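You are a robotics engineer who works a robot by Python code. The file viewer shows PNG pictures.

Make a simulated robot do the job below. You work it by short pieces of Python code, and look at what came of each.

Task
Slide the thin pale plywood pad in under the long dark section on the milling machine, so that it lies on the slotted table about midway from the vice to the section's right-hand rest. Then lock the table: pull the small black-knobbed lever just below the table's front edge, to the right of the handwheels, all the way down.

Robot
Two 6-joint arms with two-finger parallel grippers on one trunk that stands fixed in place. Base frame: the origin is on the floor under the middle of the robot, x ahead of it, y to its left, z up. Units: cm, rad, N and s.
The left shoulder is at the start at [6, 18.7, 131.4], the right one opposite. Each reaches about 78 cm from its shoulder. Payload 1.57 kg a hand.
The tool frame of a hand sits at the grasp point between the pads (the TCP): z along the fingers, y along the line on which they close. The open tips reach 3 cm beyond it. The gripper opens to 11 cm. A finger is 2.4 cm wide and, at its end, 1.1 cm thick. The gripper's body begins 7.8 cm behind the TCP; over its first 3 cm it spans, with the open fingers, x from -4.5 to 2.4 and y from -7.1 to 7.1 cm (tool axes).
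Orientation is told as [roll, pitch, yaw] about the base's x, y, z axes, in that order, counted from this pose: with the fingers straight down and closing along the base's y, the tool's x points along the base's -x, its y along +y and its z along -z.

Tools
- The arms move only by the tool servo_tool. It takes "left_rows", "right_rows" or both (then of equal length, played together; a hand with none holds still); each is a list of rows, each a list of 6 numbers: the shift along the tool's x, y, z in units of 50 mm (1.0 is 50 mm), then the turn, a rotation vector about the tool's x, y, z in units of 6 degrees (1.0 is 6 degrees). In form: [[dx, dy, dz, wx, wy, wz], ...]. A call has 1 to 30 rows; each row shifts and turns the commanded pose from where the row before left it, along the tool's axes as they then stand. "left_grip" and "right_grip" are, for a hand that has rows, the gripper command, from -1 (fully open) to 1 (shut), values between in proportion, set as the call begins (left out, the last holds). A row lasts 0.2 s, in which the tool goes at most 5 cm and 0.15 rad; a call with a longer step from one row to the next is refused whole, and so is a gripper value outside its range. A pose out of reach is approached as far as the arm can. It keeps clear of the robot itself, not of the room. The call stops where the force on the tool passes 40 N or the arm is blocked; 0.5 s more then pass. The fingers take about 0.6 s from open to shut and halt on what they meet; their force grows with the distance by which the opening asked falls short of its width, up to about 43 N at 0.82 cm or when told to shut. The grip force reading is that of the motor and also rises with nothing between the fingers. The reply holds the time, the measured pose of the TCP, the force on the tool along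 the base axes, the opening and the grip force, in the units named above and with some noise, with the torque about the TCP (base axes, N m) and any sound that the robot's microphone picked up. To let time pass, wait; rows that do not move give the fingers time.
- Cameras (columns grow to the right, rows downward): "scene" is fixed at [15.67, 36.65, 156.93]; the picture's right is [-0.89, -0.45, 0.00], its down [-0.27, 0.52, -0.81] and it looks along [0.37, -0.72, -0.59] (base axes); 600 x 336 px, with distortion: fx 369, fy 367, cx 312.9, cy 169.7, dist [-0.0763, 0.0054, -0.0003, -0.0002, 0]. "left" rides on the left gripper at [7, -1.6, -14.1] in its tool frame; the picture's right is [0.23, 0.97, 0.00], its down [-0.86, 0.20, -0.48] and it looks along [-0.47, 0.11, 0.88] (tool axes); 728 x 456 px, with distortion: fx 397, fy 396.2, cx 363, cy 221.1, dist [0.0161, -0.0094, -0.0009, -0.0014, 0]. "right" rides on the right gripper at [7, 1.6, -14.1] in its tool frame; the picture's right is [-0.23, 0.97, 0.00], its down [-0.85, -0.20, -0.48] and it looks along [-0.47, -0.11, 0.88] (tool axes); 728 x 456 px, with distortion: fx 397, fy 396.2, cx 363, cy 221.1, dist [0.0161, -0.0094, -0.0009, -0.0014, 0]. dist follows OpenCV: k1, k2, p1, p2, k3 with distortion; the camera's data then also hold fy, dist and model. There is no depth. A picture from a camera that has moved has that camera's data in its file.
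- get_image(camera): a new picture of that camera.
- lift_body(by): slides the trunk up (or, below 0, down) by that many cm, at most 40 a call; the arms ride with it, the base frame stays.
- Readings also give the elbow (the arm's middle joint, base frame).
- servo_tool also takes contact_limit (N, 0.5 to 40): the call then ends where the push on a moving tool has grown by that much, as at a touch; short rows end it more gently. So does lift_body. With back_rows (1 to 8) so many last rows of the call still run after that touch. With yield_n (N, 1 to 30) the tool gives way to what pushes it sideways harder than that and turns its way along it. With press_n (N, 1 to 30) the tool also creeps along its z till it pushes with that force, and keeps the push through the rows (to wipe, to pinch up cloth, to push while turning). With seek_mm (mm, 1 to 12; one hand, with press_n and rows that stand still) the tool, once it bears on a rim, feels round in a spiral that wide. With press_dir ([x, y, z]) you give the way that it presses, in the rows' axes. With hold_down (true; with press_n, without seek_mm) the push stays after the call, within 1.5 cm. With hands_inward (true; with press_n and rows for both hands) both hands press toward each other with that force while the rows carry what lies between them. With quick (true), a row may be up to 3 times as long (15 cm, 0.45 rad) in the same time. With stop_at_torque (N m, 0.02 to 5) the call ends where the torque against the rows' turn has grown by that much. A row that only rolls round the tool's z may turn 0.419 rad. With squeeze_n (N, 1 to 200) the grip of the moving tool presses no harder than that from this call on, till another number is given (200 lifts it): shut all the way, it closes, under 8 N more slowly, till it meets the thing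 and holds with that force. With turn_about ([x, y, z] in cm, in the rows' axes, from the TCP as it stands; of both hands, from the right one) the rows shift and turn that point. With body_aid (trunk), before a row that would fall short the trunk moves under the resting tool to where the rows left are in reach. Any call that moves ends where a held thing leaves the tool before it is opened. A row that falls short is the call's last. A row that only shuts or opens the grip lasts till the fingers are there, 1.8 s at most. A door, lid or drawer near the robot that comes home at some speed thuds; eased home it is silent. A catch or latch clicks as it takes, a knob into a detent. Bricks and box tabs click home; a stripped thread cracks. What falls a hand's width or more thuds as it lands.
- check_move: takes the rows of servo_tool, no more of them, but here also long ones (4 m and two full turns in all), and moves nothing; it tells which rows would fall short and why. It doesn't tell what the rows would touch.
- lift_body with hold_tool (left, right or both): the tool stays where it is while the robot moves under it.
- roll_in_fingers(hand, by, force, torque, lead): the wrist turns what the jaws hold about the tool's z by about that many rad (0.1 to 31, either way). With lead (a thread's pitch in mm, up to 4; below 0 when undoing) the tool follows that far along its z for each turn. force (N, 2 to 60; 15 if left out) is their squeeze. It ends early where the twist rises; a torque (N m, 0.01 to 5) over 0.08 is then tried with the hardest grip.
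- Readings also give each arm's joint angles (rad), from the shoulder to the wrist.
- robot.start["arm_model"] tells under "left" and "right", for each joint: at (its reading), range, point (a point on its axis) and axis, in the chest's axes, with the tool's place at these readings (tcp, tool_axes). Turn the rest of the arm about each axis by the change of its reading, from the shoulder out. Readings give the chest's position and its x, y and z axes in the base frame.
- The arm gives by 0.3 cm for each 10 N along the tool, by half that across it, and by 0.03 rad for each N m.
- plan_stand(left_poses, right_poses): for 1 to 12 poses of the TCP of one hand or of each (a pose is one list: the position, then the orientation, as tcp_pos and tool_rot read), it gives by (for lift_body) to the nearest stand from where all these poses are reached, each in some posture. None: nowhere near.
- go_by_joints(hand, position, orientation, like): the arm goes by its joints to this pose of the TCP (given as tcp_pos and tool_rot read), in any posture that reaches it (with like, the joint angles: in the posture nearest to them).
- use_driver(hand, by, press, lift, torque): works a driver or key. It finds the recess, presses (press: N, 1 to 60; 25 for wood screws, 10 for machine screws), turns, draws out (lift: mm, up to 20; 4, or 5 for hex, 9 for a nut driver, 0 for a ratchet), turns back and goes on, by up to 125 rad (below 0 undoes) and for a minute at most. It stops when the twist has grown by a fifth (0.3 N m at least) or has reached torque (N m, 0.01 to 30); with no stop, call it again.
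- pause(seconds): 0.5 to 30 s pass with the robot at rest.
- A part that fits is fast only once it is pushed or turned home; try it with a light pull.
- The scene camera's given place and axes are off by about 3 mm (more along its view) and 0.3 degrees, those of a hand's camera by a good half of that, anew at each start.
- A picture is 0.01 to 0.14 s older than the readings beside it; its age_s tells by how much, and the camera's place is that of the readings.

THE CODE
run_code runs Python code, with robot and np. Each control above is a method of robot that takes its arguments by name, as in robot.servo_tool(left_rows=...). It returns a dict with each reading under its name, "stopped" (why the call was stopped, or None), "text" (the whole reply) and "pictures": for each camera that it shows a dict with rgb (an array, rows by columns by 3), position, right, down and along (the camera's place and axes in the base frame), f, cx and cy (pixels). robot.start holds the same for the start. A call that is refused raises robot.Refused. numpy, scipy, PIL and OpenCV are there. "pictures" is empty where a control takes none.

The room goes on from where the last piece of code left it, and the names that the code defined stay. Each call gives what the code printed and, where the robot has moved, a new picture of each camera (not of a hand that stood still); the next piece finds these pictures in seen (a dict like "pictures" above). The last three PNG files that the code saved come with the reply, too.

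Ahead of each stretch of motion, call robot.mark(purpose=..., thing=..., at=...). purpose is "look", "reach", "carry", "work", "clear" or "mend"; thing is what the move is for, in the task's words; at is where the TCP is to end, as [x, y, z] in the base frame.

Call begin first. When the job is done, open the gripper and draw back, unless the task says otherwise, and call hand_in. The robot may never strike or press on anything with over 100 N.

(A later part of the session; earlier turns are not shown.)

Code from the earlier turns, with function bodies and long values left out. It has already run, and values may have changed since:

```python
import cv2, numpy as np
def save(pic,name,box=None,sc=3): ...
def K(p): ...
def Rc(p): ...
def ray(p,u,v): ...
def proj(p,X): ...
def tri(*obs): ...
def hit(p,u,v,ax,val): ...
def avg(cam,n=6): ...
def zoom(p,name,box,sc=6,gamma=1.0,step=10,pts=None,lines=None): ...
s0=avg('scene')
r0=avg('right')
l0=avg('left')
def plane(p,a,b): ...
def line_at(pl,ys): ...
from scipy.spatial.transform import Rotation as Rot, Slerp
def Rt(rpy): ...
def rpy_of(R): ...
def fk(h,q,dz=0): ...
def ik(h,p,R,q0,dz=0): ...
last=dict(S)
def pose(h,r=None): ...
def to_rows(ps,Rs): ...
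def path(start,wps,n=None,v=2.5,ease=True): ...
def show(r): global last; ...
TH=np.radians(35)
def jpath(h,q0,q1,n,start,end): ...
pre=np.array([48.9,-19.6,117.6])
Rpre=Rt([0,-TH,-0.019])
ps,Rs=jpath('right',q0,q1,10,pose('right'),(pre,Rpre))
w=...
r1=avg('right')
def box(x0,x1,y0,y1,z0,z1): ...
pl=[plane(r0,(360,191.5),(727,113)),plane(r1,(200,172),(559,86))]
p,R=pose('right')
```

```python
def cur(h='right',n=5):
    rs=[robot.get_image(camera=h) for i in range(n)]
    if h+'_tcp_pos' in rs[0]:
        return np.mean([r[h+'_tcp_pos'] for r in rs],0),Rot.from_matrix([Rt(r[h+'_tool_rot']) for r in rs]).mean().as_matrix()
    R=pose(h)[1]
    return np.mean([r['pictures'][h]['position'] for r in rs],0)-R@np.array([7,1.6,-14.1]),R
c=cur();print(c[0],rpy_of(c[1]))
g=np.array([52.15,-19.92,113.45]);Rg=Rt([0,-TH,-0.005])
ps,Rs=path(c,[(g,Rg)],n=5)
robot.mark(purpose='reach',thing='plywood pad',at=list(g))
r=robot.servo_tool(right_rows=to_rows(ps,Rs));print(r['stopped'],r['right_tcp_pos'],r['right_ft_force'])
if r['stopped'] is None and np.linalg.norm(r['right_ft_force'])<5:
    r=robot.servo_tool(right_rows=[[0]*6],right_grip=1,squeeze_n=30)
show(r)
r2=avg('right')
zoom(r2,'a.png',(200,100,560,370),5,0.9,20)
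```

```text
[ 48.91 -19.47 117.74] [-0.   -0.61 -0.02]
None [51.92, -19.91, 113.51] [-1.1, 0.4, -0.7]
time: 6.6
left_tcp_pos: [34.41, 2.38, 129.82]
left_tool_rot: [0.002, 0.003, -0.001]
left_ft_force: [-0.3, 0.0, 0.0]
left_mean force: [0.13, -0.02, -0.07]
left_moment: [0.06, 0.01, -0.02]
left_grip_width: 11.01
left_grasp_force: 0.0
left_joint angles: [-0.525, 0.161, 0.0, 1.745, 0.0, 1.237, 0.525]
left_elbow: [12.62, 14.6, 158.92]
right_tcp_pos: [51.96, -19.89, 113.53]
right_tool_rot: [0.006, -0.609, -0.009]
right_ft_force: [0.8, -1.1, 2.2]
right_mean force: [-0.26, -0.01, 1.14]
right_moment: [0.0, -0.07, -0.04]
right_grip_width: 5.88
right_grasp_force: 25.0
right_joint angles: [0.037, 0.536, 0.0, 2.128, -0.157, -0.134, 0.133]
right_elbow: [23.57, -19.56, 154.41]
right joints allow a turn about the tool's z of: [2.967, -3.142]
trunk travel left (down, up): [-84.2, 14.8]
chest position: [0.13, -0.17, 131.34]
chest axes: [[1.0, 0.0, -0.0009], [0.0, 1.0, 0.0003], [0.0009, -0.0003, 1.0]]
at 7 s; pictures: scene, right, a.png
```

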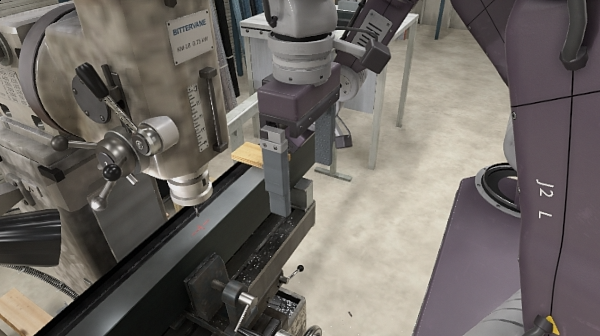

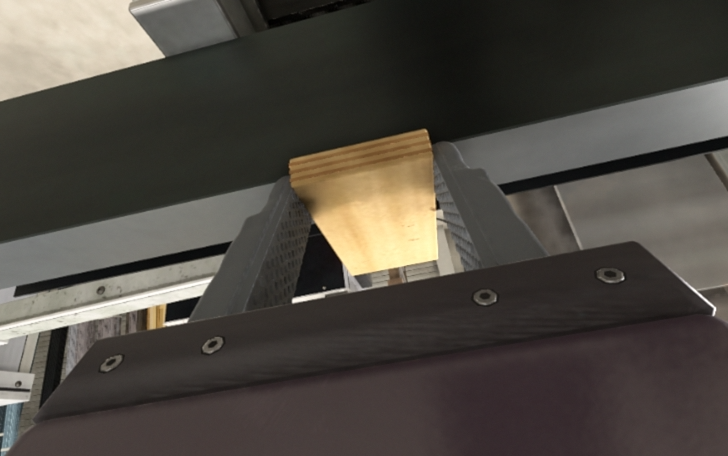

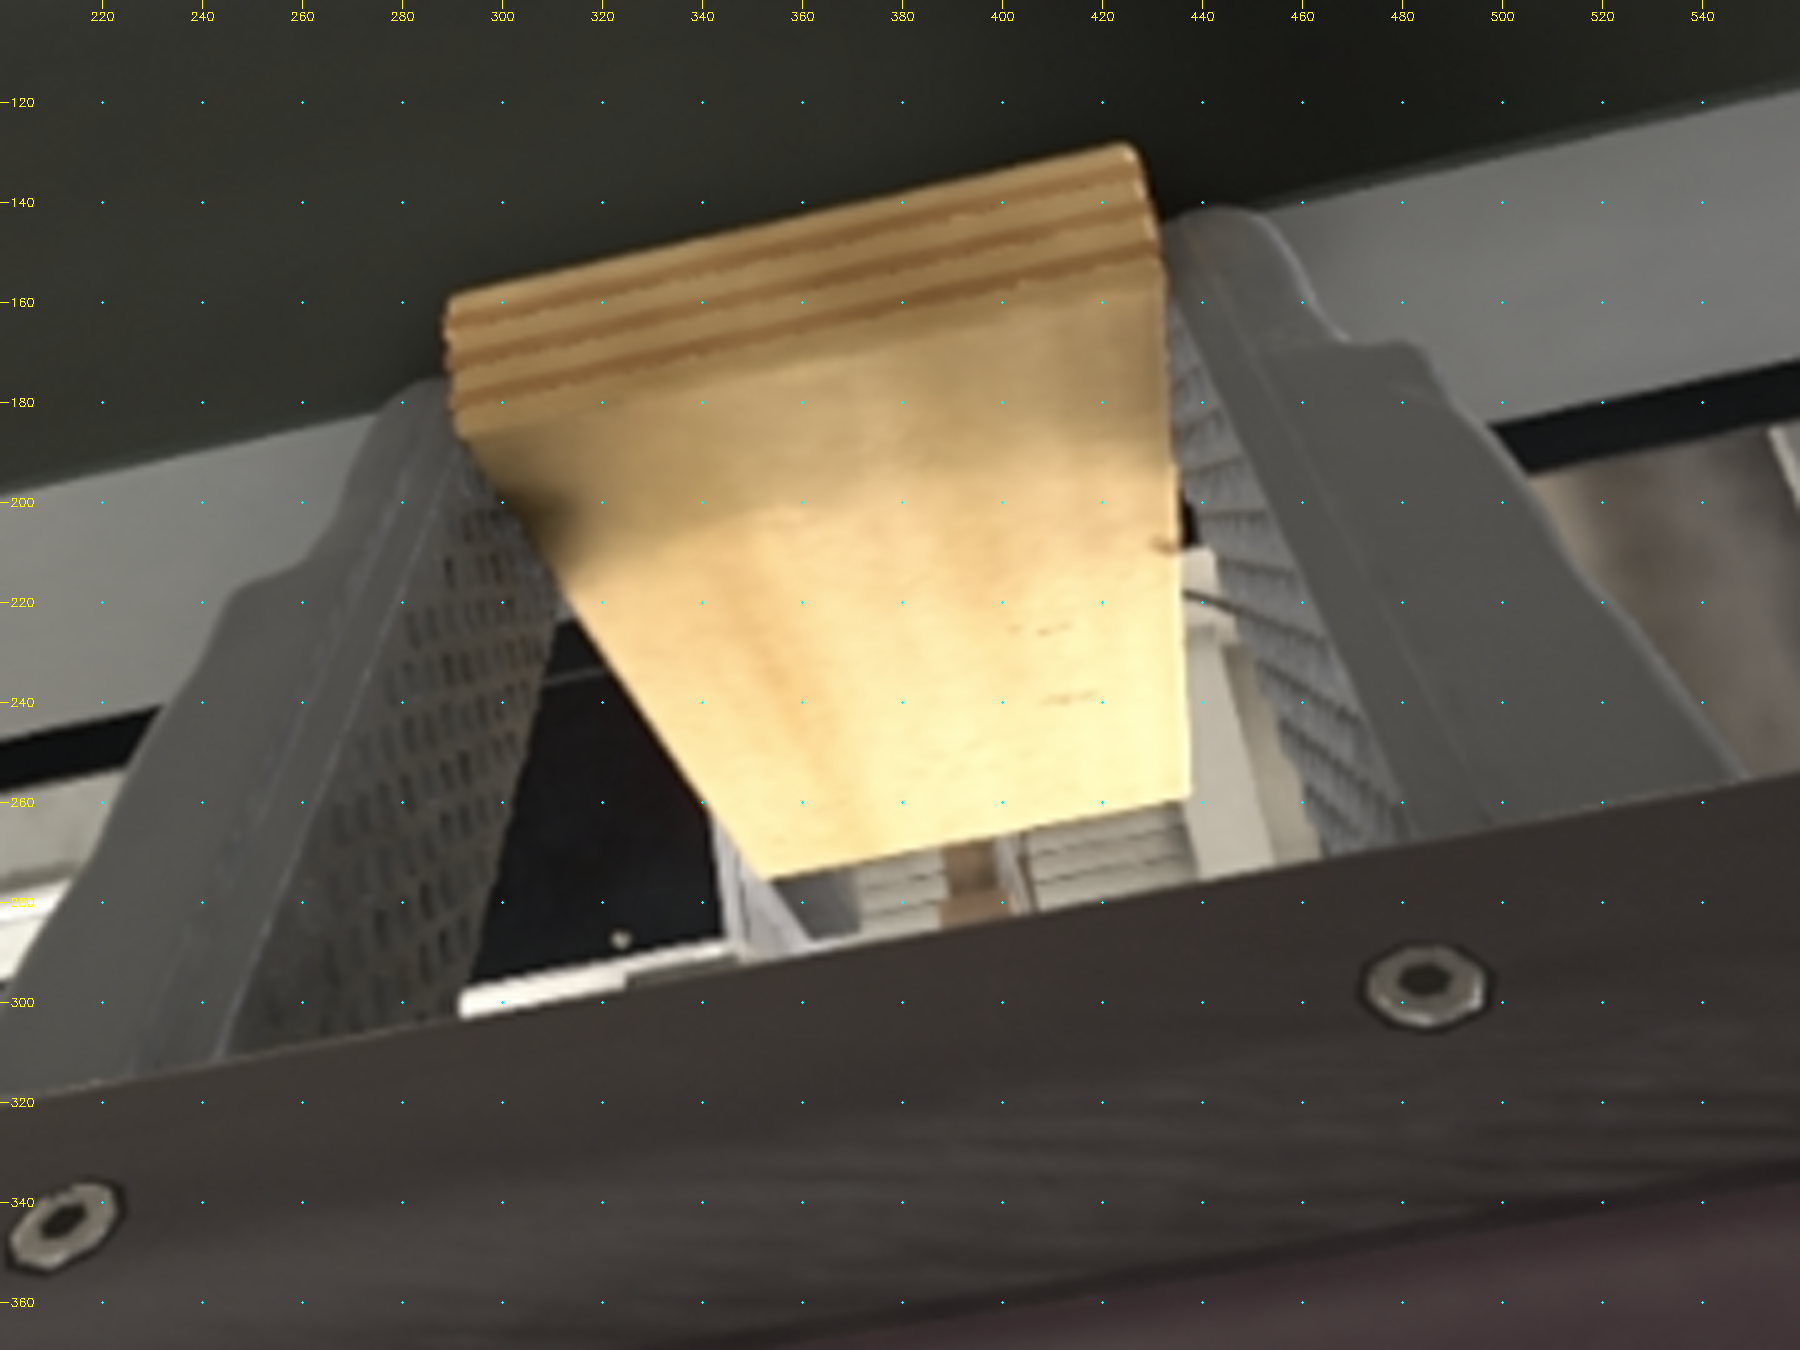

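```python
cg=cur();print(cg[0],rpy_of(cg[1]))
print('FLtop',tri((r0,603.3,128),(r1,409,125.5),(r2,432.5,155)),'BL',tri((r1,425,223.2),(r2,437.5,258.5),(s0,231,153.5)))
padW=np.array([[x,y,z] for x in np.linspace(51.9,64.05,9) for y in(-22.95,-16.9) for z in (110.3,111.8)])
padT=(padW-cg[0])@cg[1]
def Rd(d,yaw=0): return Rt([0,-np.radians(d),yaw])
def boxd(X,lo,hi): return np.linalg.norm(np.maximum(0,np.maximum(np.array(lo)-X,X-np.array(hi))),axis=1).min()
robot.mark(purpose='carry',thing='plywood pad',at=[51.3,-11,95.4])
ps,Rs=path(cg,[([51.7,-19.85,114.9],Rd(35,-.01)),([49.8,-19.6,115.9],Rd(35,-.015))],n=4)
show(robot.servo_tool(right_rows=to_rows(ps,Rs)))
r3=avg('right',3)
zoom(r3,'a.png',(200,100,560,370),5,0.9,20)
```

```text
[ 52.11 -19.9  113.47] [ 0.01 -0.61 -0.01]
FLtop (array([ 51.99, -16.82, 111.72]), [0.04, 0.09, 0.07]) BL (array([ 63.63, -16.82, 111.78]), [0.25, 0.16, 0.41])
time: 7.8
left_tcp_pos: [34.4, 2.38, 129.83]
left_tool_rot: [0.002, 0.003, -0.001]
left_ft_force: [0.1, -1.1, -0.8]
left_moment: [-0.02, -0.03, 0.01]
left_grip_width: 11.01
left_grasp_force: 0.1
left_joint angles: [-0.525, 0.161, 0.0, 1.745, 0.0, 1.237, 0.525]
left_elbow: [12.62, 14.6, 158.92]
right_tcp_pos: [49.68, -19.47, 115.98]
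right_tool_rot: [-0.002, -0.61, -0.011]
right_ft_force: [-0.1, -0.7, -0.6]
right_moment: [0.01, 0.03, 0.0]
right_grip_width: 5.88
right_grasp_force: 25.4
right_joint angles: [0.017, 0.412, 0.0, 2.224, 0.007, -0.105, -0.012]
right_elbow: [20.63, -19.04, 156.2]
right joints allow a turn about the tool's z of: [3.142, -3.142]
trunk travel left (down, up): [-84.2, 14.8]
chest position: [0.12, -0.17, 131.34]
chest axes: [[1.0, 0.0, -0.0008], [0.0, 1.0, 0.0004], [0.0008, -0.0004, 1.0]]
at 8 s; pictures: scene, right, a.png
```

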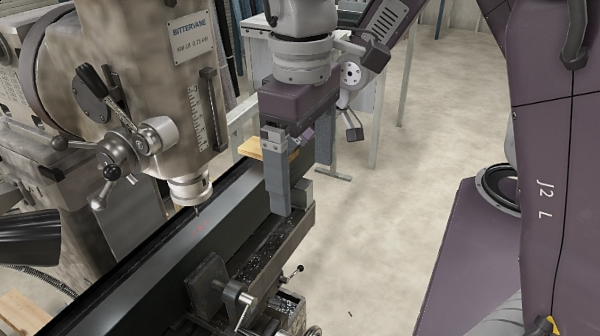

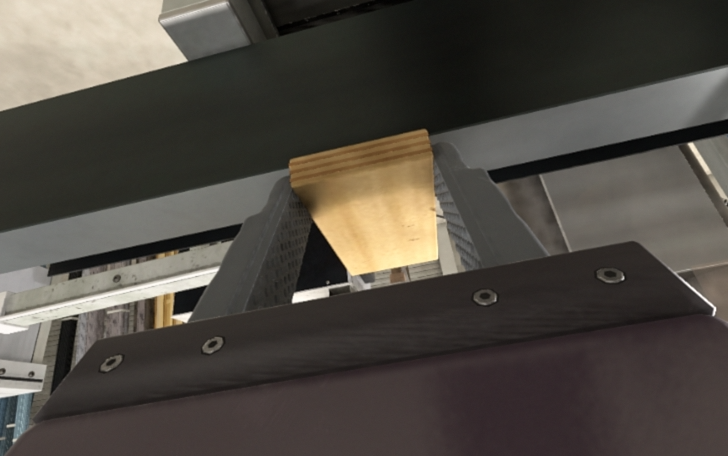

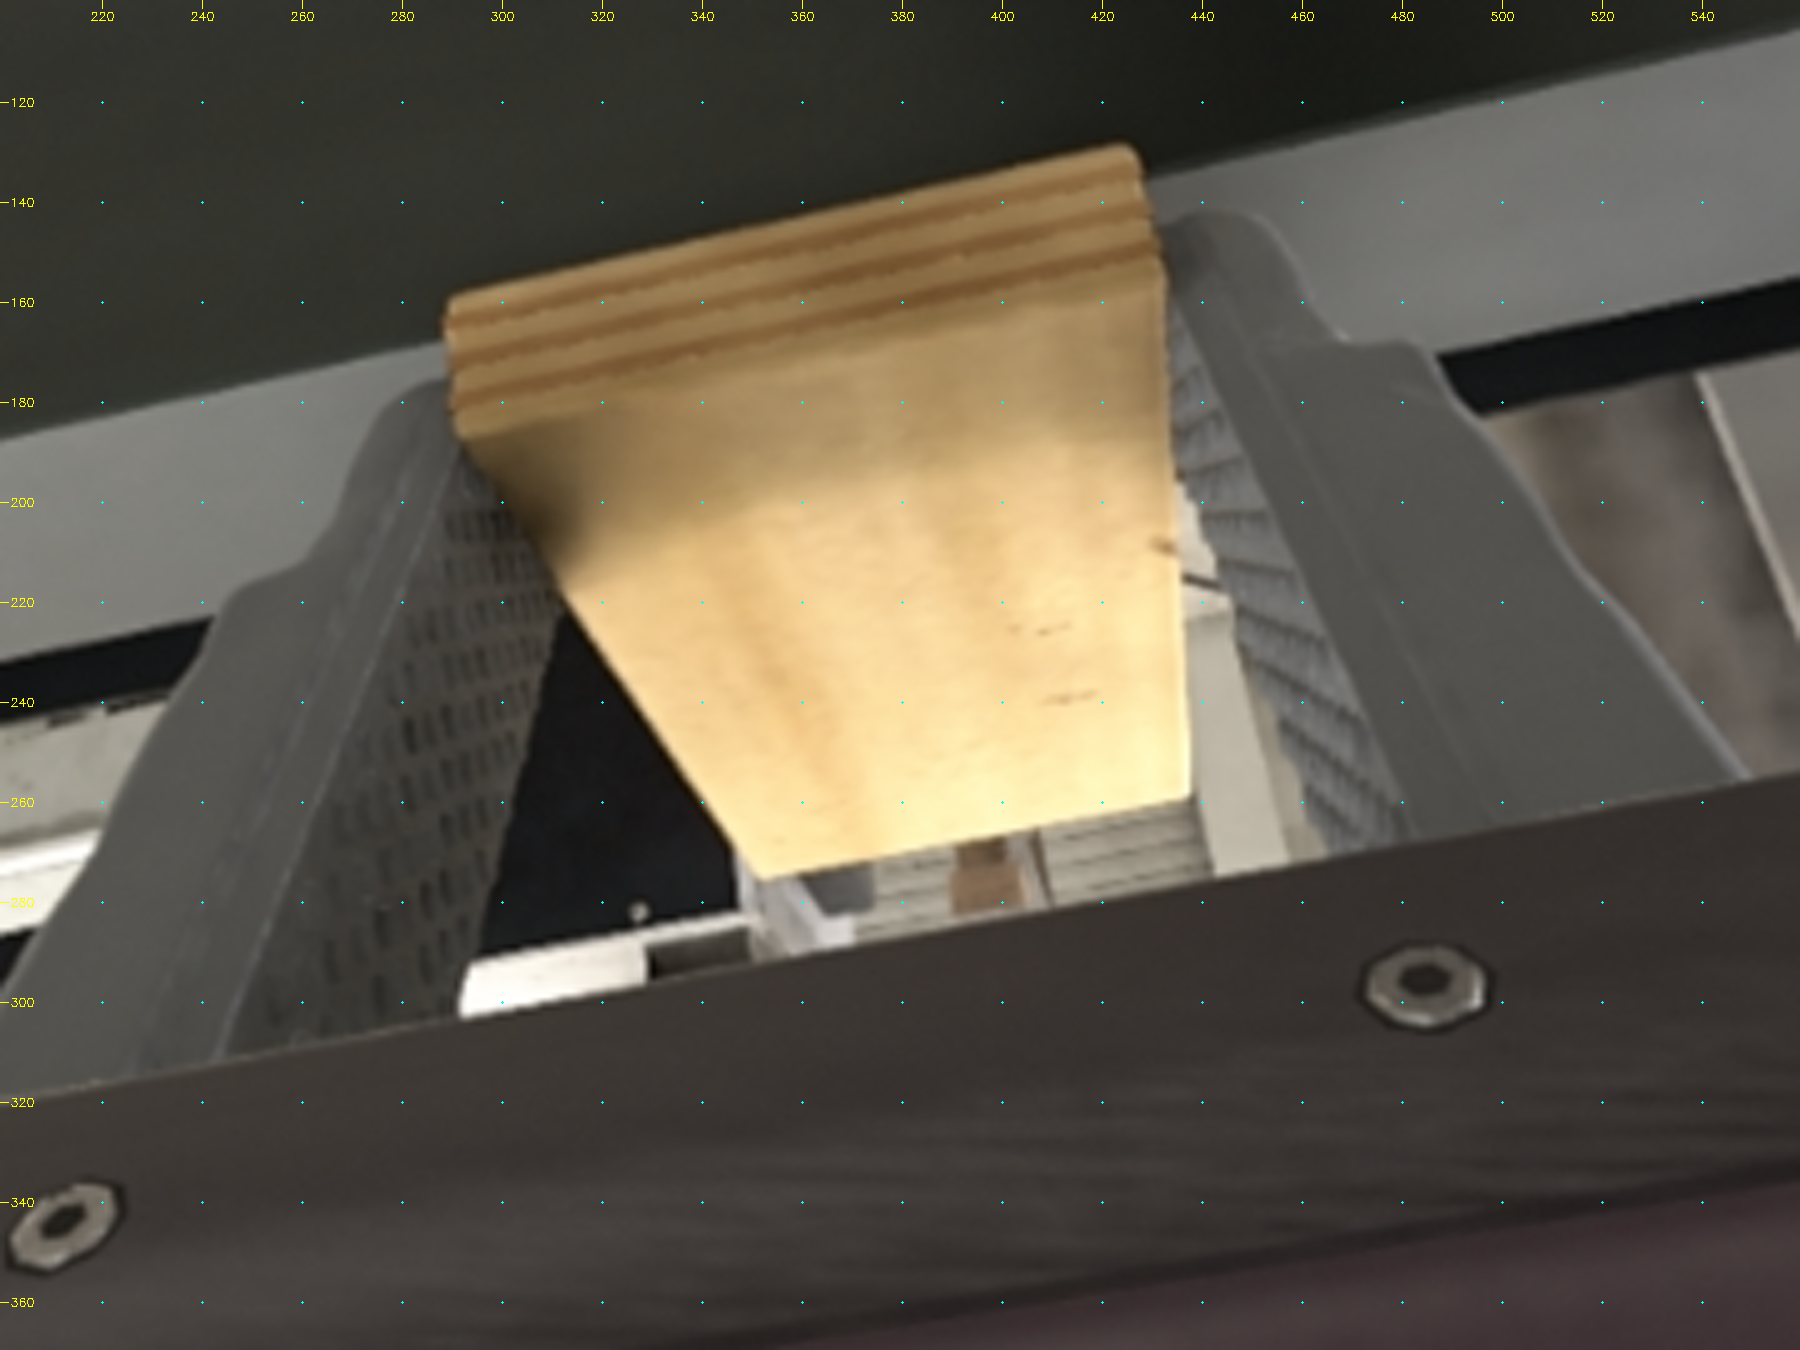

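```python
c=cur()
w=[([44.5,-18.9,116],Rd(31.5,-.02)),([40.6,-18,114.6],Rd(27.5,0)),([39.8,-16.6,111],Rd(27)),([39.8,-13.8,104.5],Rd(28)),([40.6,-11.3,98.8],Rd(31))]
ps,Rs=path(c,w,n=14)
q=np.array(last['right_joint angles']);ok=True
for a,b in zip(ps,Rs):
    X=a+padT@b.T;q,e,mg=ik('right',a,b,q)
    d1=boxd(X,[53,-60,99.2],[62.8,70,110.3]);d2=boxd(X,[49,-32,80],[70,50,92.4])
    print(a,round(d1,2),round(d2,2),q,round(mg,2)); ok&=d1>0.9 and d2>1 and mg>0.01
rows=to_rows(ps,Rs);t=robot.check_move(right_rows=rows)['text'];print(t)
if ok and 'every row' in t:
    show(robot.servo_tool(right_rows=rows))
    r4=avg('right');l4=avg('left');s4=avg('scene')
    zoom(r4,'a.png',(0,0,728,340),2.6,0.6,20)
    zoom(l4,'b.png',(0,0,460,300),4,0.65,20)
```

```text
[ 49.57 -19.62 115.89] 2.4 20.29 [ 0.02  0.41  0.    2.23 -0.04 -0.1   0.03] 0.34
[ 48.64 -19.52 115.94] 2.33 20.23 [ 0.02  0.39  0.    2.26 -0.02 -0.1   0.01] 0.31
[ 47.26 -19.34 115.98] 2.18 20.08 [ 0.01  0.36  0.    2.3   0.03 -0.1  -0.02] 0.27
[ 45.54 -19.08 116.  ] 1.96 19.86 [ 0.    0.32  0.    2.35  0.1  -0.09 -0.08] 0.21
[ 43.48 -18.73 115.9 ] 1.52 19.42 [-0.01  0.27  0.    2.41  0.17 -0.08 -0.14] 0.15
[ 41.15 -18.25 115.07] 0.43 18.16 [-0.03  0.25  0.    2.48  0.17 -0.08 -0.14] 0.09
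[ 40.16 -17.54 113.52] 1.2 16.39 [-0.06  0.29  0.    2.51  0.18 -0.14 -0.13] 0.06
[ 39.8  -16.59 110.98] 1.58 13.79 [-0.1   0.39  0.    2.53  0.18 -0.25 -0.08] 0.04
[ 39.8  -15.62 108.68] 1.56 11.55 [-0.14  0.5   0.    2.53  0.18 -0.36 -0.04] 0.04
[ 39.8  -14.65 106.43] 1.54 9.38 [-0.18  0.6   0.    2.52  0.19 -0.46 -0.01] 0.05
[ 39.8  -13.73 104.34] 1.52 7.36 [-0.23  0.7   0.    2.5   0.2  -0.54  0.03] 0.07
[ 39.94 -12.91 102.47] 1.34 5.69 [-0.26  0.79  0.    2.48  0.21 -0.63  0.06] 0.09
[ 40.18 -12.22 100.88] 1.46 4.26 [-0.29  0.87  0.    2.45  0.23 -0.69  0.08] 0.12
[ 40.43 -11.67  99.63] 2.26 3.15 [-0.32  0.92  0.    2.42  0.24 -0.73  0.09] 0.15
[ 40.6 -11.3  98.8] 2.92 2.41 [-0.33  0.96  0.    2.4   0.25 -0.75  0.1 ] 0.17
every row is in reach
at 8 s; pictures: scene
```

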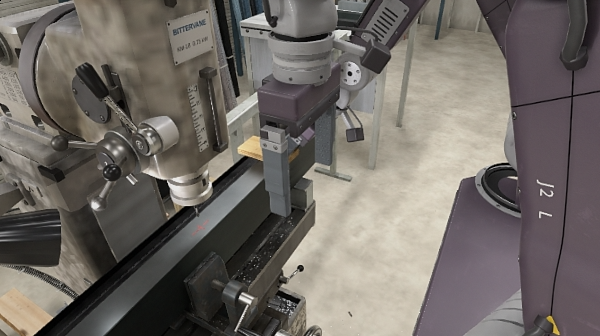

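```python
w=[([44.5,-18.9,116.5],Rd(31.5,-.02)),([40.6,-18.2,115.8],Rd(28,0)),([39.7,-16.8,111.5],Rd(27)),([39.7,-13.8,104.5],Rd(28)),([40.6,-11.3,98.8],Rd(31))]
ps,Rs=path(c,w,n=15)
q=np.array(last['right_joint angles']);ok=True
for a,b in zip(ps,Rs):
    X=a+padT@b.T;q,e,mg=ik('right',a,b,q)
    d1=boxd(X,[53,-60,99.2],[62.8,70,110.3]);d2=boxd(X,[49,-32,80],[70,50,92.4])
    print(a,round(d1,2),round(d2,2),round(mg,2)); ok&=d1>0.9 and d2>1 and mg>0.01
rows=to_rows(ps,Rs);t=robot.check_move(right_rows=rows)['text'];print(t)
if ok and 'every row' in t:
    robot.mark(purpose='carry',thing='plywood pad',at=[51.3,-11,95.4])
    show(robot.servo_tool(right_rows=rows))
    r4=avg('right');l4=avg('left');s4=avg('scene')
    zoom(r4,'a.png',(0,0,728,340),2.6,0.6,20)
    zoom(l4,'b.png',(0,0,460,300),4,0.65,20)
```

```text
[ 49.57 -19.62 115.89] 2.4 20.29 0.34
[ 48.71 -19.51 116.1 ] 2.5 20.4 0.31
[ 47.43 -19.34 116.33] 2.55 20.45 0.27
[ 45.82 -19.11 116.47] 2.47 20.37 0.23
[ 43.89 -18.81 116.48] 2.19 20.09 0.17
[ 41.46 -18.46 116.14] 1.47 19.37 0.1
[ 40.28 -17.95 115.24] 1.29 18.2 0.07
[ 39.77 -17.2  112.73] 1.6 15.58 0.04
[ 39.7  -16.35 110.32] 1.67 13.16 0.03
[ 39.7 -15.4 108.1] 1.66 11.0 0.03
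[ 39.7  -14.45 105.97] 1.64 8.94 0.05
[ 39.71 -13.58 104.  ] 1.6 7.06 0.06
[ 39.89 -12.82 102.25] 1.38 5.49 0.09
[ 40.16 -12.16 100.76] 1.55 4.16 0.12
[ 40.42 -11.65  99.59] 2.3 3.12 0.15
[ 40.6 -11.3  98.8] 2.92 2.41 0.17
every row is in reach
time: 11.4
left_tcp_pos: [34.39, 2.28, 129.59]
left_tool_rot: [0.0, 0.003, -0.001]
left_ft_force: [-0.1, -0.6, 0.0]
left_moment: [-0.03, -0.04, -0.01]
left_grip_width: 11.01
left_grasp_force: 0.1
left_joint angles: [-0.525, 0.161, 0.0, 1.745, 0.0, 1.237, 0.525]
left_elbow: [12.62, 14.6, 158.92]
right_tcp_pos: [40.81, -11.32, 98.67]
right_tool_rot: [-0.005, -0.545, 0.004]
right_ft_force: [0.0, 0.5, -0.7]
right_moment: [0.0, 0.02, 0.01]
right_grip_width: 5.88
right_grasp_force: 25.6
right_joint angles: [-0.33, 0.972, 0.0, 2.386, 0.251, -0.75, 0.094]
right_elbow: [30.06, -10.97, 144.53]
right joints allow a turn about the tool's z of: [2.793, -2.967]
trunk travel left (down, up): [-84.2, 14.8]
chest position: [0.16, -0.12, 131.34]
chest axes: [[1.0, 0.0, -0.001], [0.0, 1.0, 0.0], [0.001, 0.0, 1.0]]
at 11 s; pictures: scene, right, a.png, b.png
```

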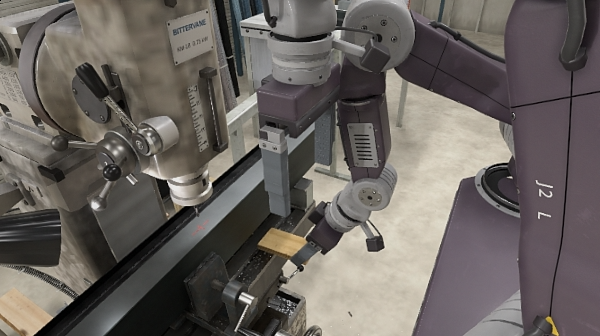

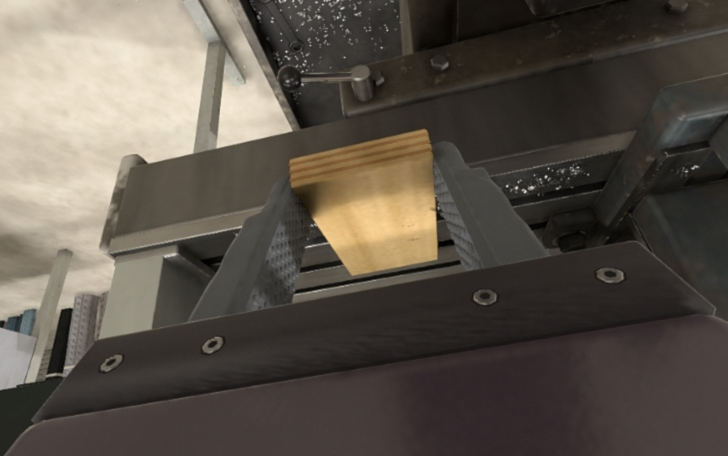

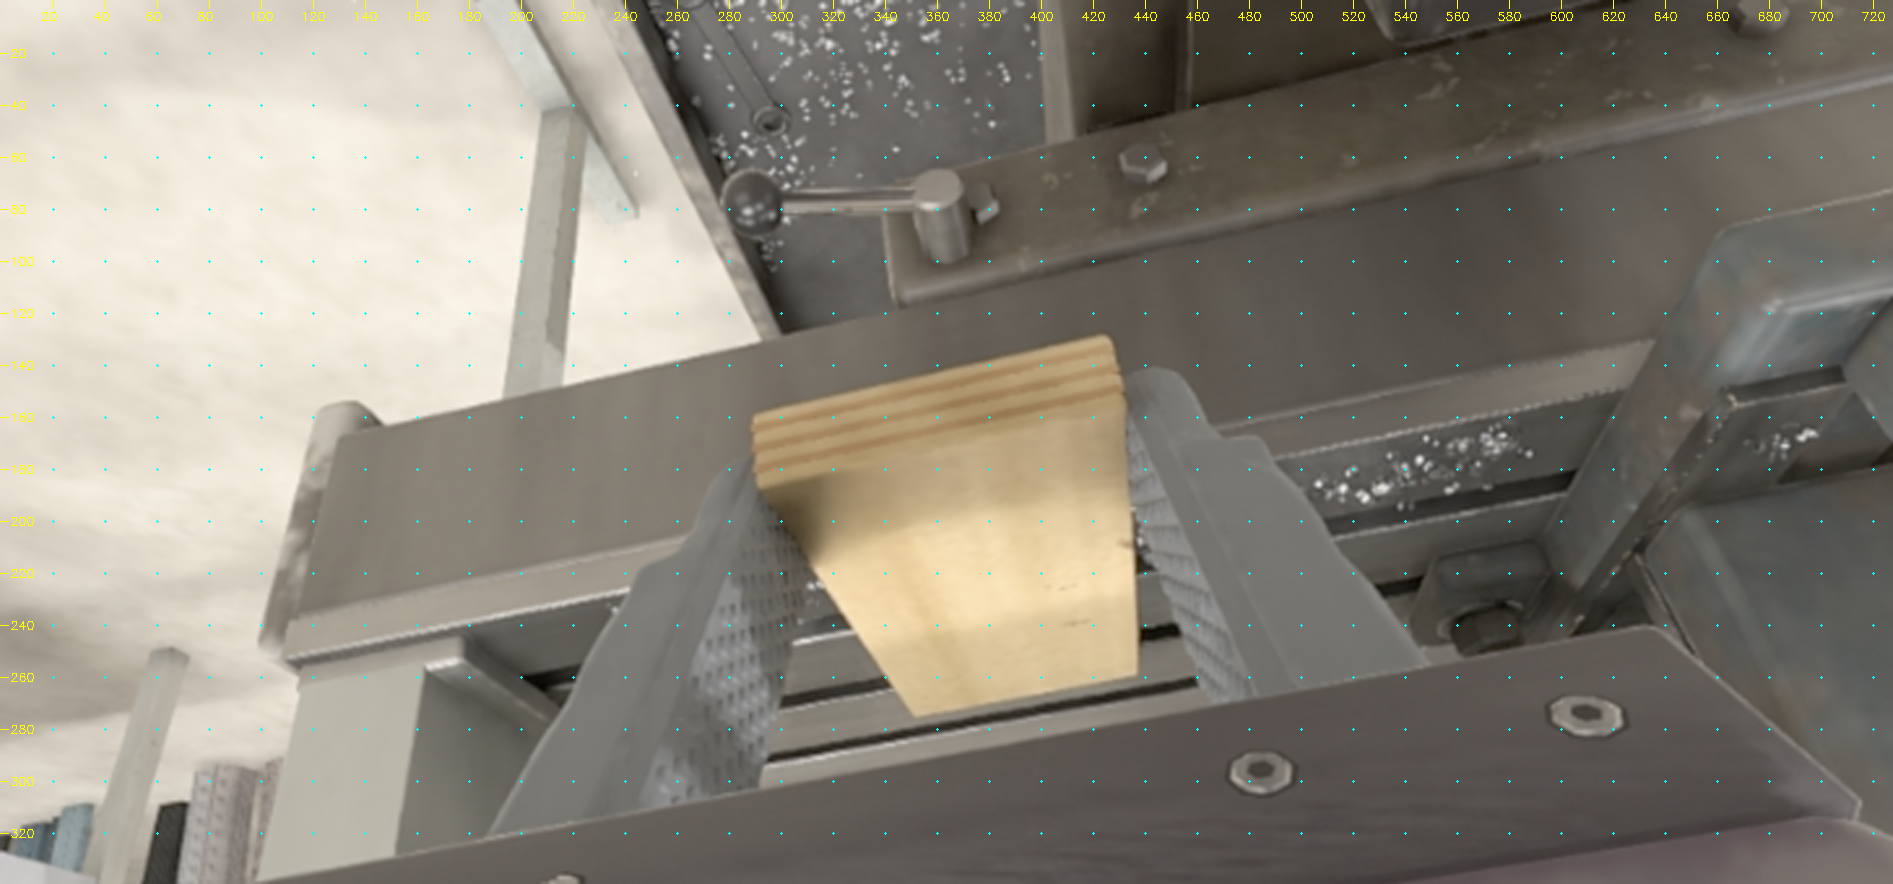

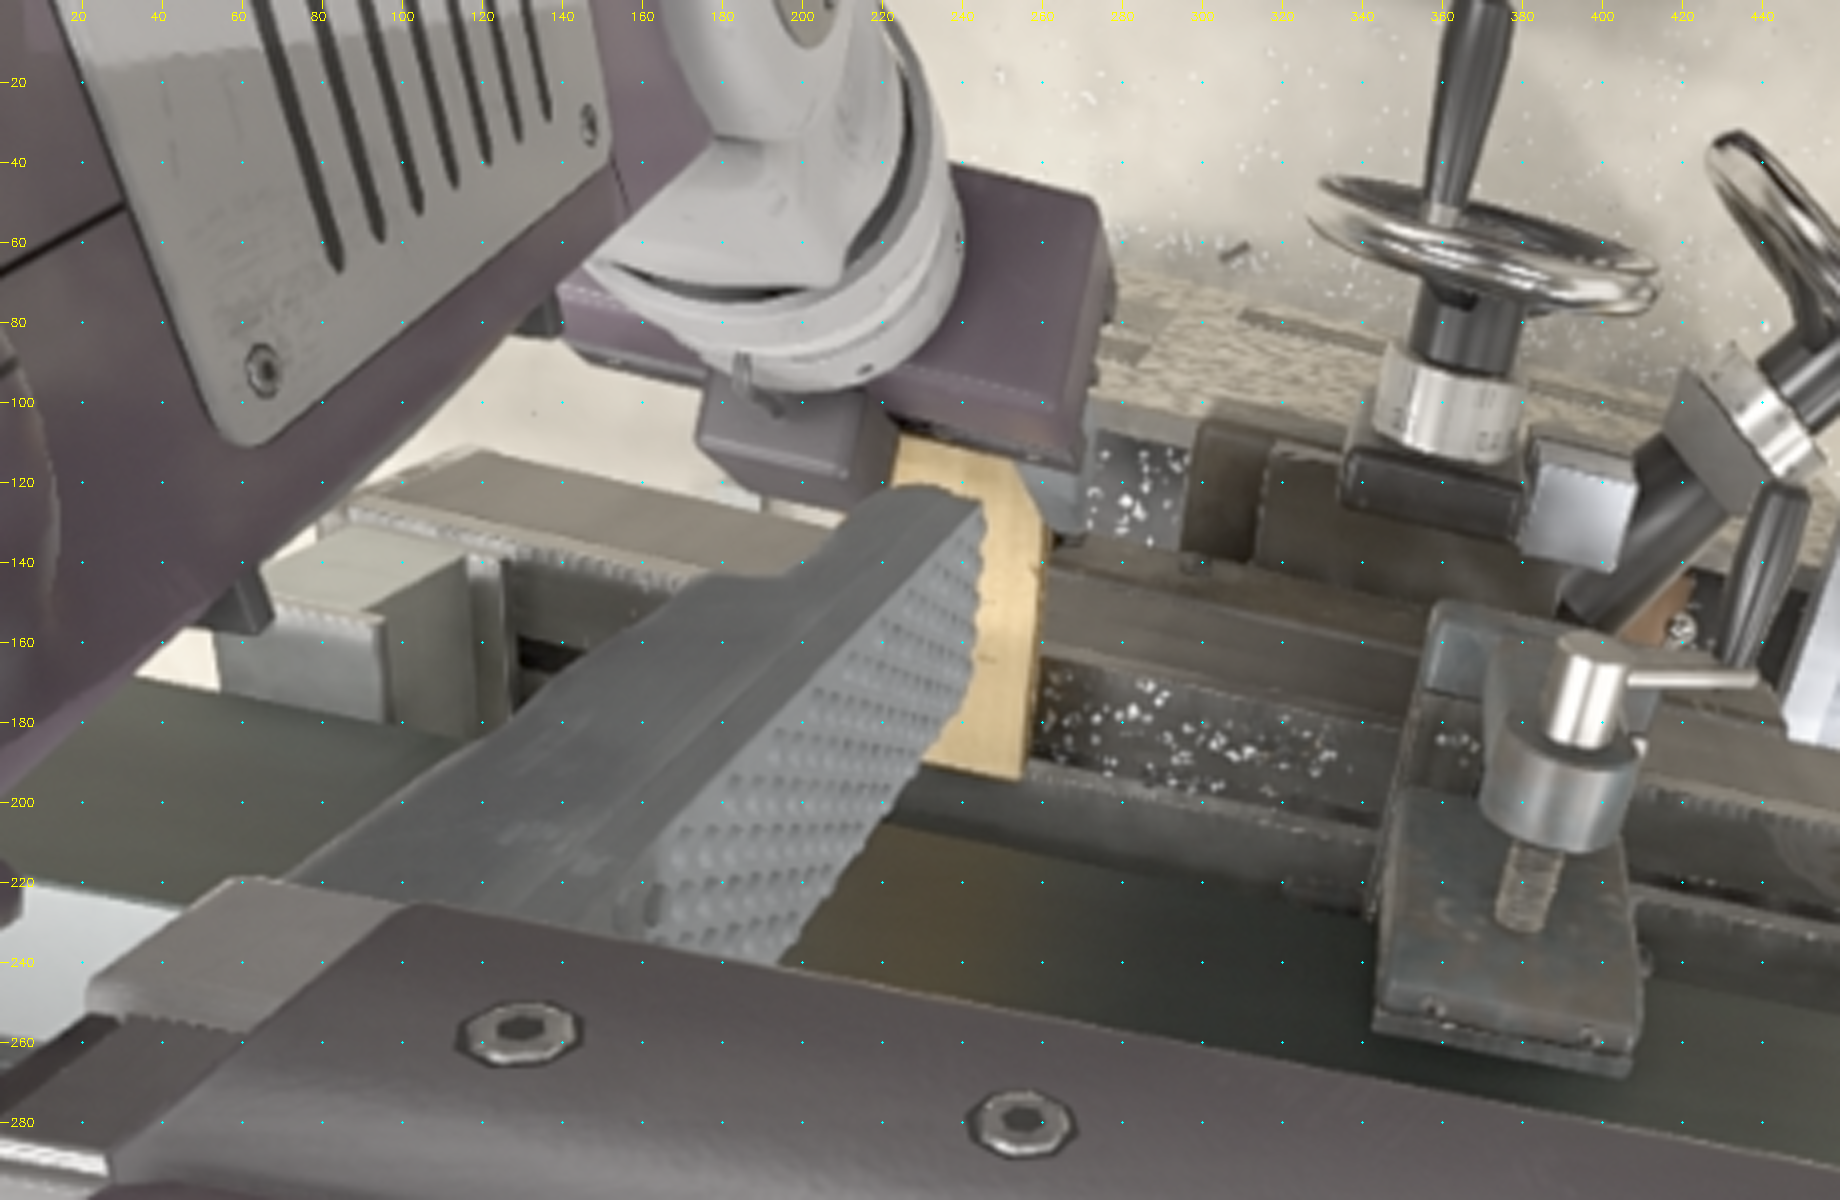

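```python
print('knob',tri((r0,491.2,19.6),(r4,288.5,76.5)),tri((r0,491.2,19.6),(r4,288.5,76.5),(s0,300.3,267.8),(l0,228,109.5)))
print('hub',tri((r0,533.5,16.5),(r4,360.5,72)),tri((r0,533.5,16.5),(r4,360.5,72),(s0,287,280.3),(l0,260.5,122)))
print('bolt',tri((r0,576,20),(r4,438.5,61)))
print('rest base FL',tri((r0,429.5,85.5),(r4,177,245)))
print('table edge',line_at([plane(r0,(385,89),(720,8.5)),plane(r4,(112,253),(623,148.5))],[-25,-11,0]))
print('slot near edge',line_at([plane(r0,(440,107.5),(714,43.5)),plane(r4,(205,260),(606,180.5))],[-25,-11,0]))
for z in (92,92.4):
  for nm,u,v in [('edge',560,162),('vice',623,149),('vice',597,197),('lug',550,215),('rest',178,245),('rest',214,273),('slot1',560,191),('slot1f',560,199),('slot2',530,226),('s3',445,241),('s4',445,264),('rear',445,272)]:
    print(z,nm,hit(r4,u,v,2,z))
zoom(r4,'a.png',(260,30,420,130),10,0.7,10)
zoom(r4,'b.png',(380,120,700,290),6,0.6,20)
```

```text
knob (array([ 46.3 , -15.88,  82.7 ]), [0.13, 0.13]) (array([ 46.06, -15.89,  82.62]), [0.36, 0.18, 0.2, 0.34])
hub (array([ 47.2 , -10.74,  82.86]), [0.07, 0.07]) (array([ 46.88, -10.8 ,  82.92]), [0.36, 0.17, 0.13, 0.48])
bolt (array([49.08, -4.79, 81.32]), [0.02, 0.02])
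rest base FL (array([ 50.29, -25.78,  92.62]), [0.2, 0.2])
table edge [(-25, array([49.72, 92.43]), array([-0.,  0.])), (-11, array([49.77, 92.38]), array([-0.,  0.])), (0, array([49.81, 92.33]), array([0., 0.]))]
slot near edge [(-25, array([53.1 , 92.55]), array([0., 0.])), (-11, array([53.13, 92.5 ]), array([ 0., -0.])), (0, array([53.16, 92.45]), array([0., 0.]))]
92 edge [50.37  0.93 92.  ]
92 vice [50.36  4.86 92.  ]
92 vice [56.17  5.01 92.  ]
92 lug [57.69  1.82 92.  ]
92 rest [ 51.08 -26.51  92.  ]
92 rest [ 56.59 -26.67  92.  ]
92 slot1 [54.14  1.79 92.  ]
92 slot1f [55.35  2.07 92.  ]
92 slot2 [59.02  0.45 92.  ]
92 s3 [58.83 -6.72 92.  ]
92 s4 [63.84 -6.79 92.  ]
92 rear [65.89 -6.82 92.  ]
92.4 edge [49.76  0.65 92.4 ]
92.4 vice [49.75  4.48 92.4 ]
92.4 vice [55.41  4.62 92.4 ]
92.4 lug [56.89  1.51 92.4 ]
92.4 rest [ 50.46 -26.07  92.4 ]
92.4 rest [ 55.82 -26.22  92.4 ]
92.4 slot1 [53.44  1.49 92.4 ]
92.4 slot1f [54.61  1.76 92.4 ]
92.4 slot2 [58.19  0.19 92.4 ]
92.4 s3 [58.  -6.8 92.4]
92.4 s4 [62.88 -6.86 92.4 ]
92.4 rear [64.88 -6.89 92.4 ]
at 11 s; pictures: a.png, b.png
```

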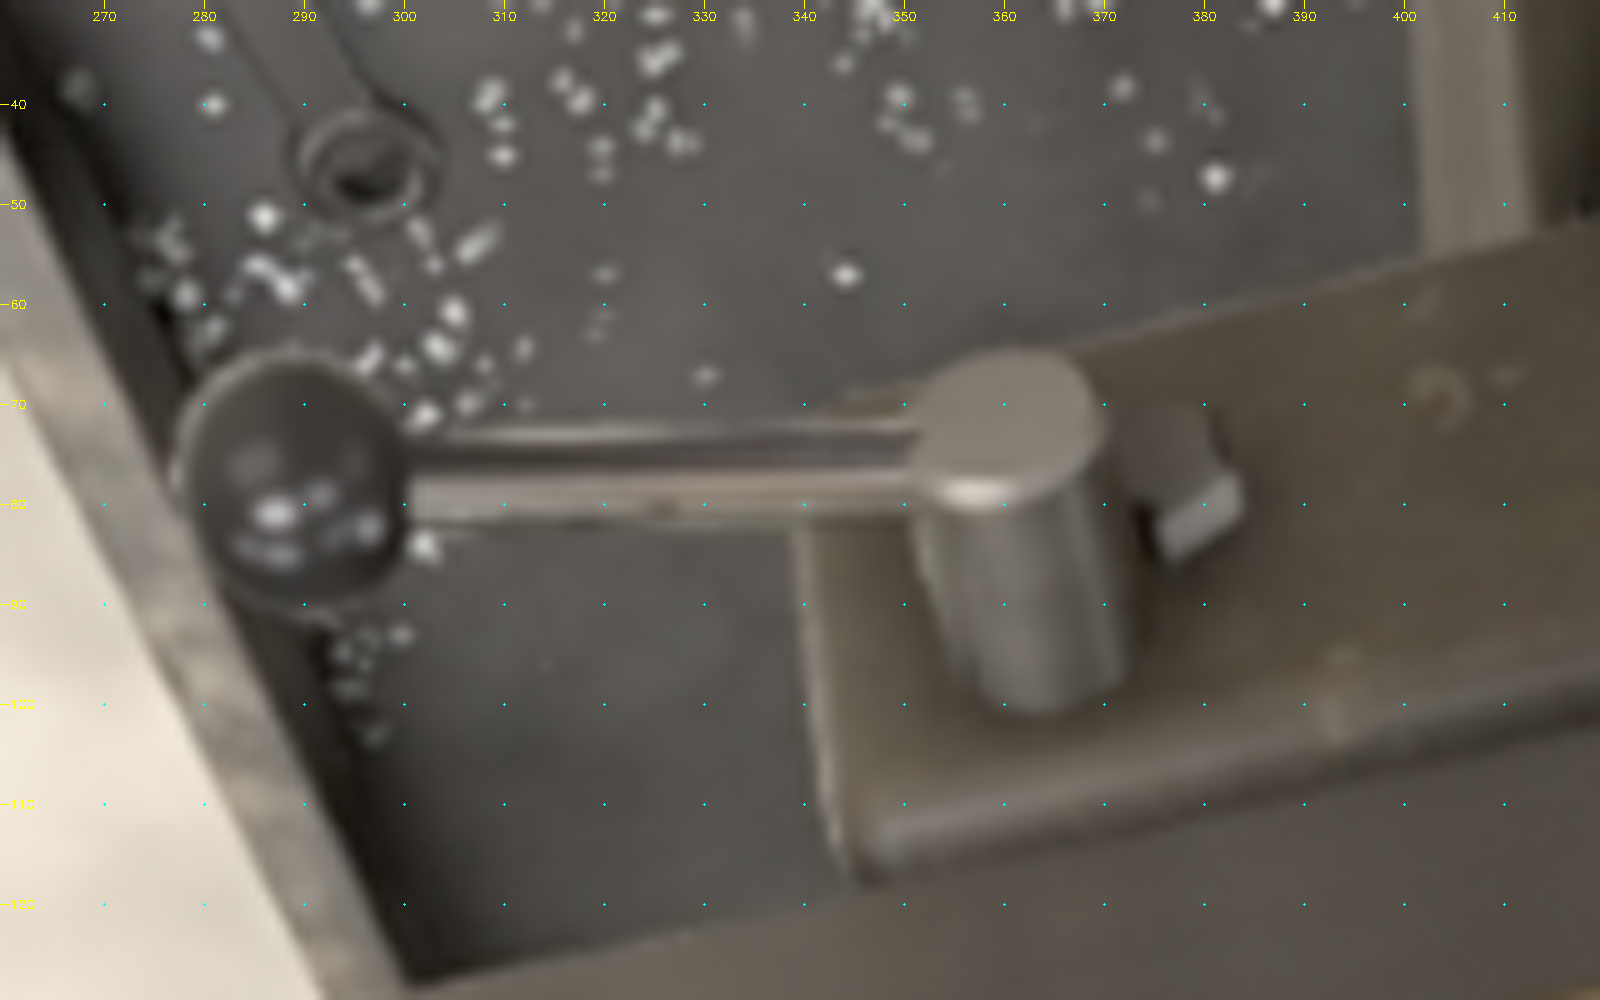

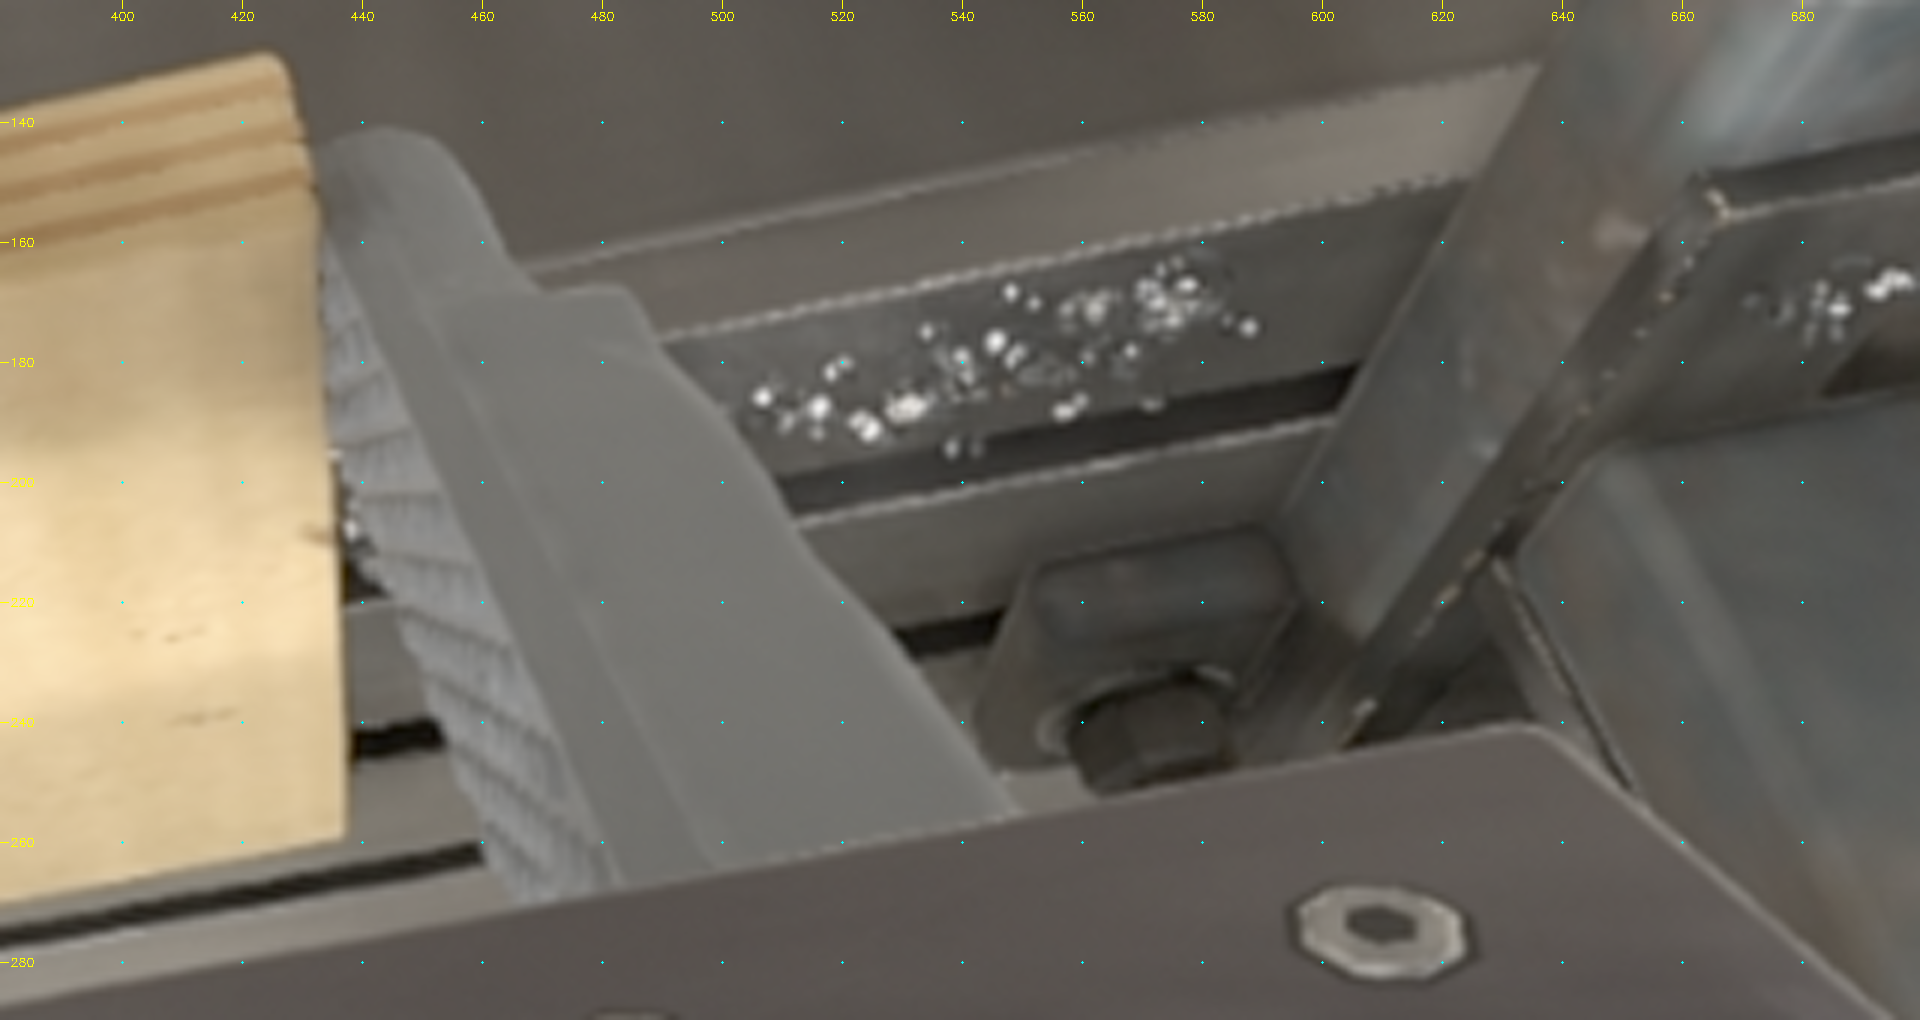

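```python
c=cur()
robot.mark(purpose='carry',thing='plywood pad',at=[52,-10.75,95.55])
w=[([44,-10.9,96.9],Rd(35,-.008)),([48,-10.75,96.25],Rd(35,-.008)),([51.8,-10.75,96.1],Rd(35,-.008))]
ps,Rs=path(c,w,n=9)
rows=to_rows(ps,Rs);t=robot.check_move(right_rows=rows)['text'];print(t)
if 'every row' in t:
    r=robot.servo_tool(right_rows=rows);last=r;print(r['stopped'],r['right_tcp_pos'],r['right_tool_rot'],r['right_ft_force'])
    if r['stopped'] is None and np.linalg.norm(r['right_ft_force'])<3:
        p,R=pose('right')
        ps,Rs=path((p,R),[([52.05,-10.75,95.15],R)],n=7,ease=False)
        r=robot.servo_tool(right_rows=to_rows(ps,Rs),contact_limit=3)
    show(r)
    r5=avg('right');l5=avg('left');s5=avg('scene')
    zoom(r5,'a.png',(0,0,728,340),2.6,0.6,20)
    zoom(l5,'b.png',(100,100,400,280),5,0.65,20)
    zoom(s5,'c.png',(200,170,340,300),8,0.65,10)
```

```text
every row is in reach
None [51.69, -10.93, 96.07] [0.004, -0.612, -0.009] [0.0, 0.4, -0.6]
time: 15.2
left_tcp_pos: [34.42, 2.27, 129.57]
left_tool_rot: [0.0, 0.005, -0.001]
left_ft_force: [0.3, -0.7, -1.3]
left_moment: [-0.02, -0.01, 0.04]
left_grip_width: 11.01
left_grasp_force: 0.1
left_joint angles: [-0.525, 0.161, 0.0, 1.745, 0.0, 1.237, 0.525]
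left_elbow: [12.62, 14.6, 158.92]
right_tcp_pos: [51.85, -10.73, 95.62]
right_tool_rot: [0.002, -0.612, -0.009]
right_ft_force: [-0.2, -0.1, 0.8]
right_moment: [-0.03, 0.0, 0.01]
right_grip_width: 5.88
right_grasp_force: 25.5
right_joint angles: [-0.248, 1.136, 0.0, 1.92, 0.284, -0.531, -0.035]
right_elbow: [32.46, -11.75, 140.24]
right joints allow a turn about the tool's z of: [2.967, -2.967]
trunk travel left (down, up): [-84.2, 14.8]
chest position: [0.2, -0.03, 131.35]
chest axes: [[1.0, 0.0, -0.0013], [0.0, 1.0, 0.0001], [0.0013, -0.0001, 1.0]]
stopped in row 6 (right hand): the force on the tool changed by as much as was asked; the commanded pose now lies on the row's line, as far along as the tool got
at 15 s; pictures: scene, right, a.png, b.png, c.png
```

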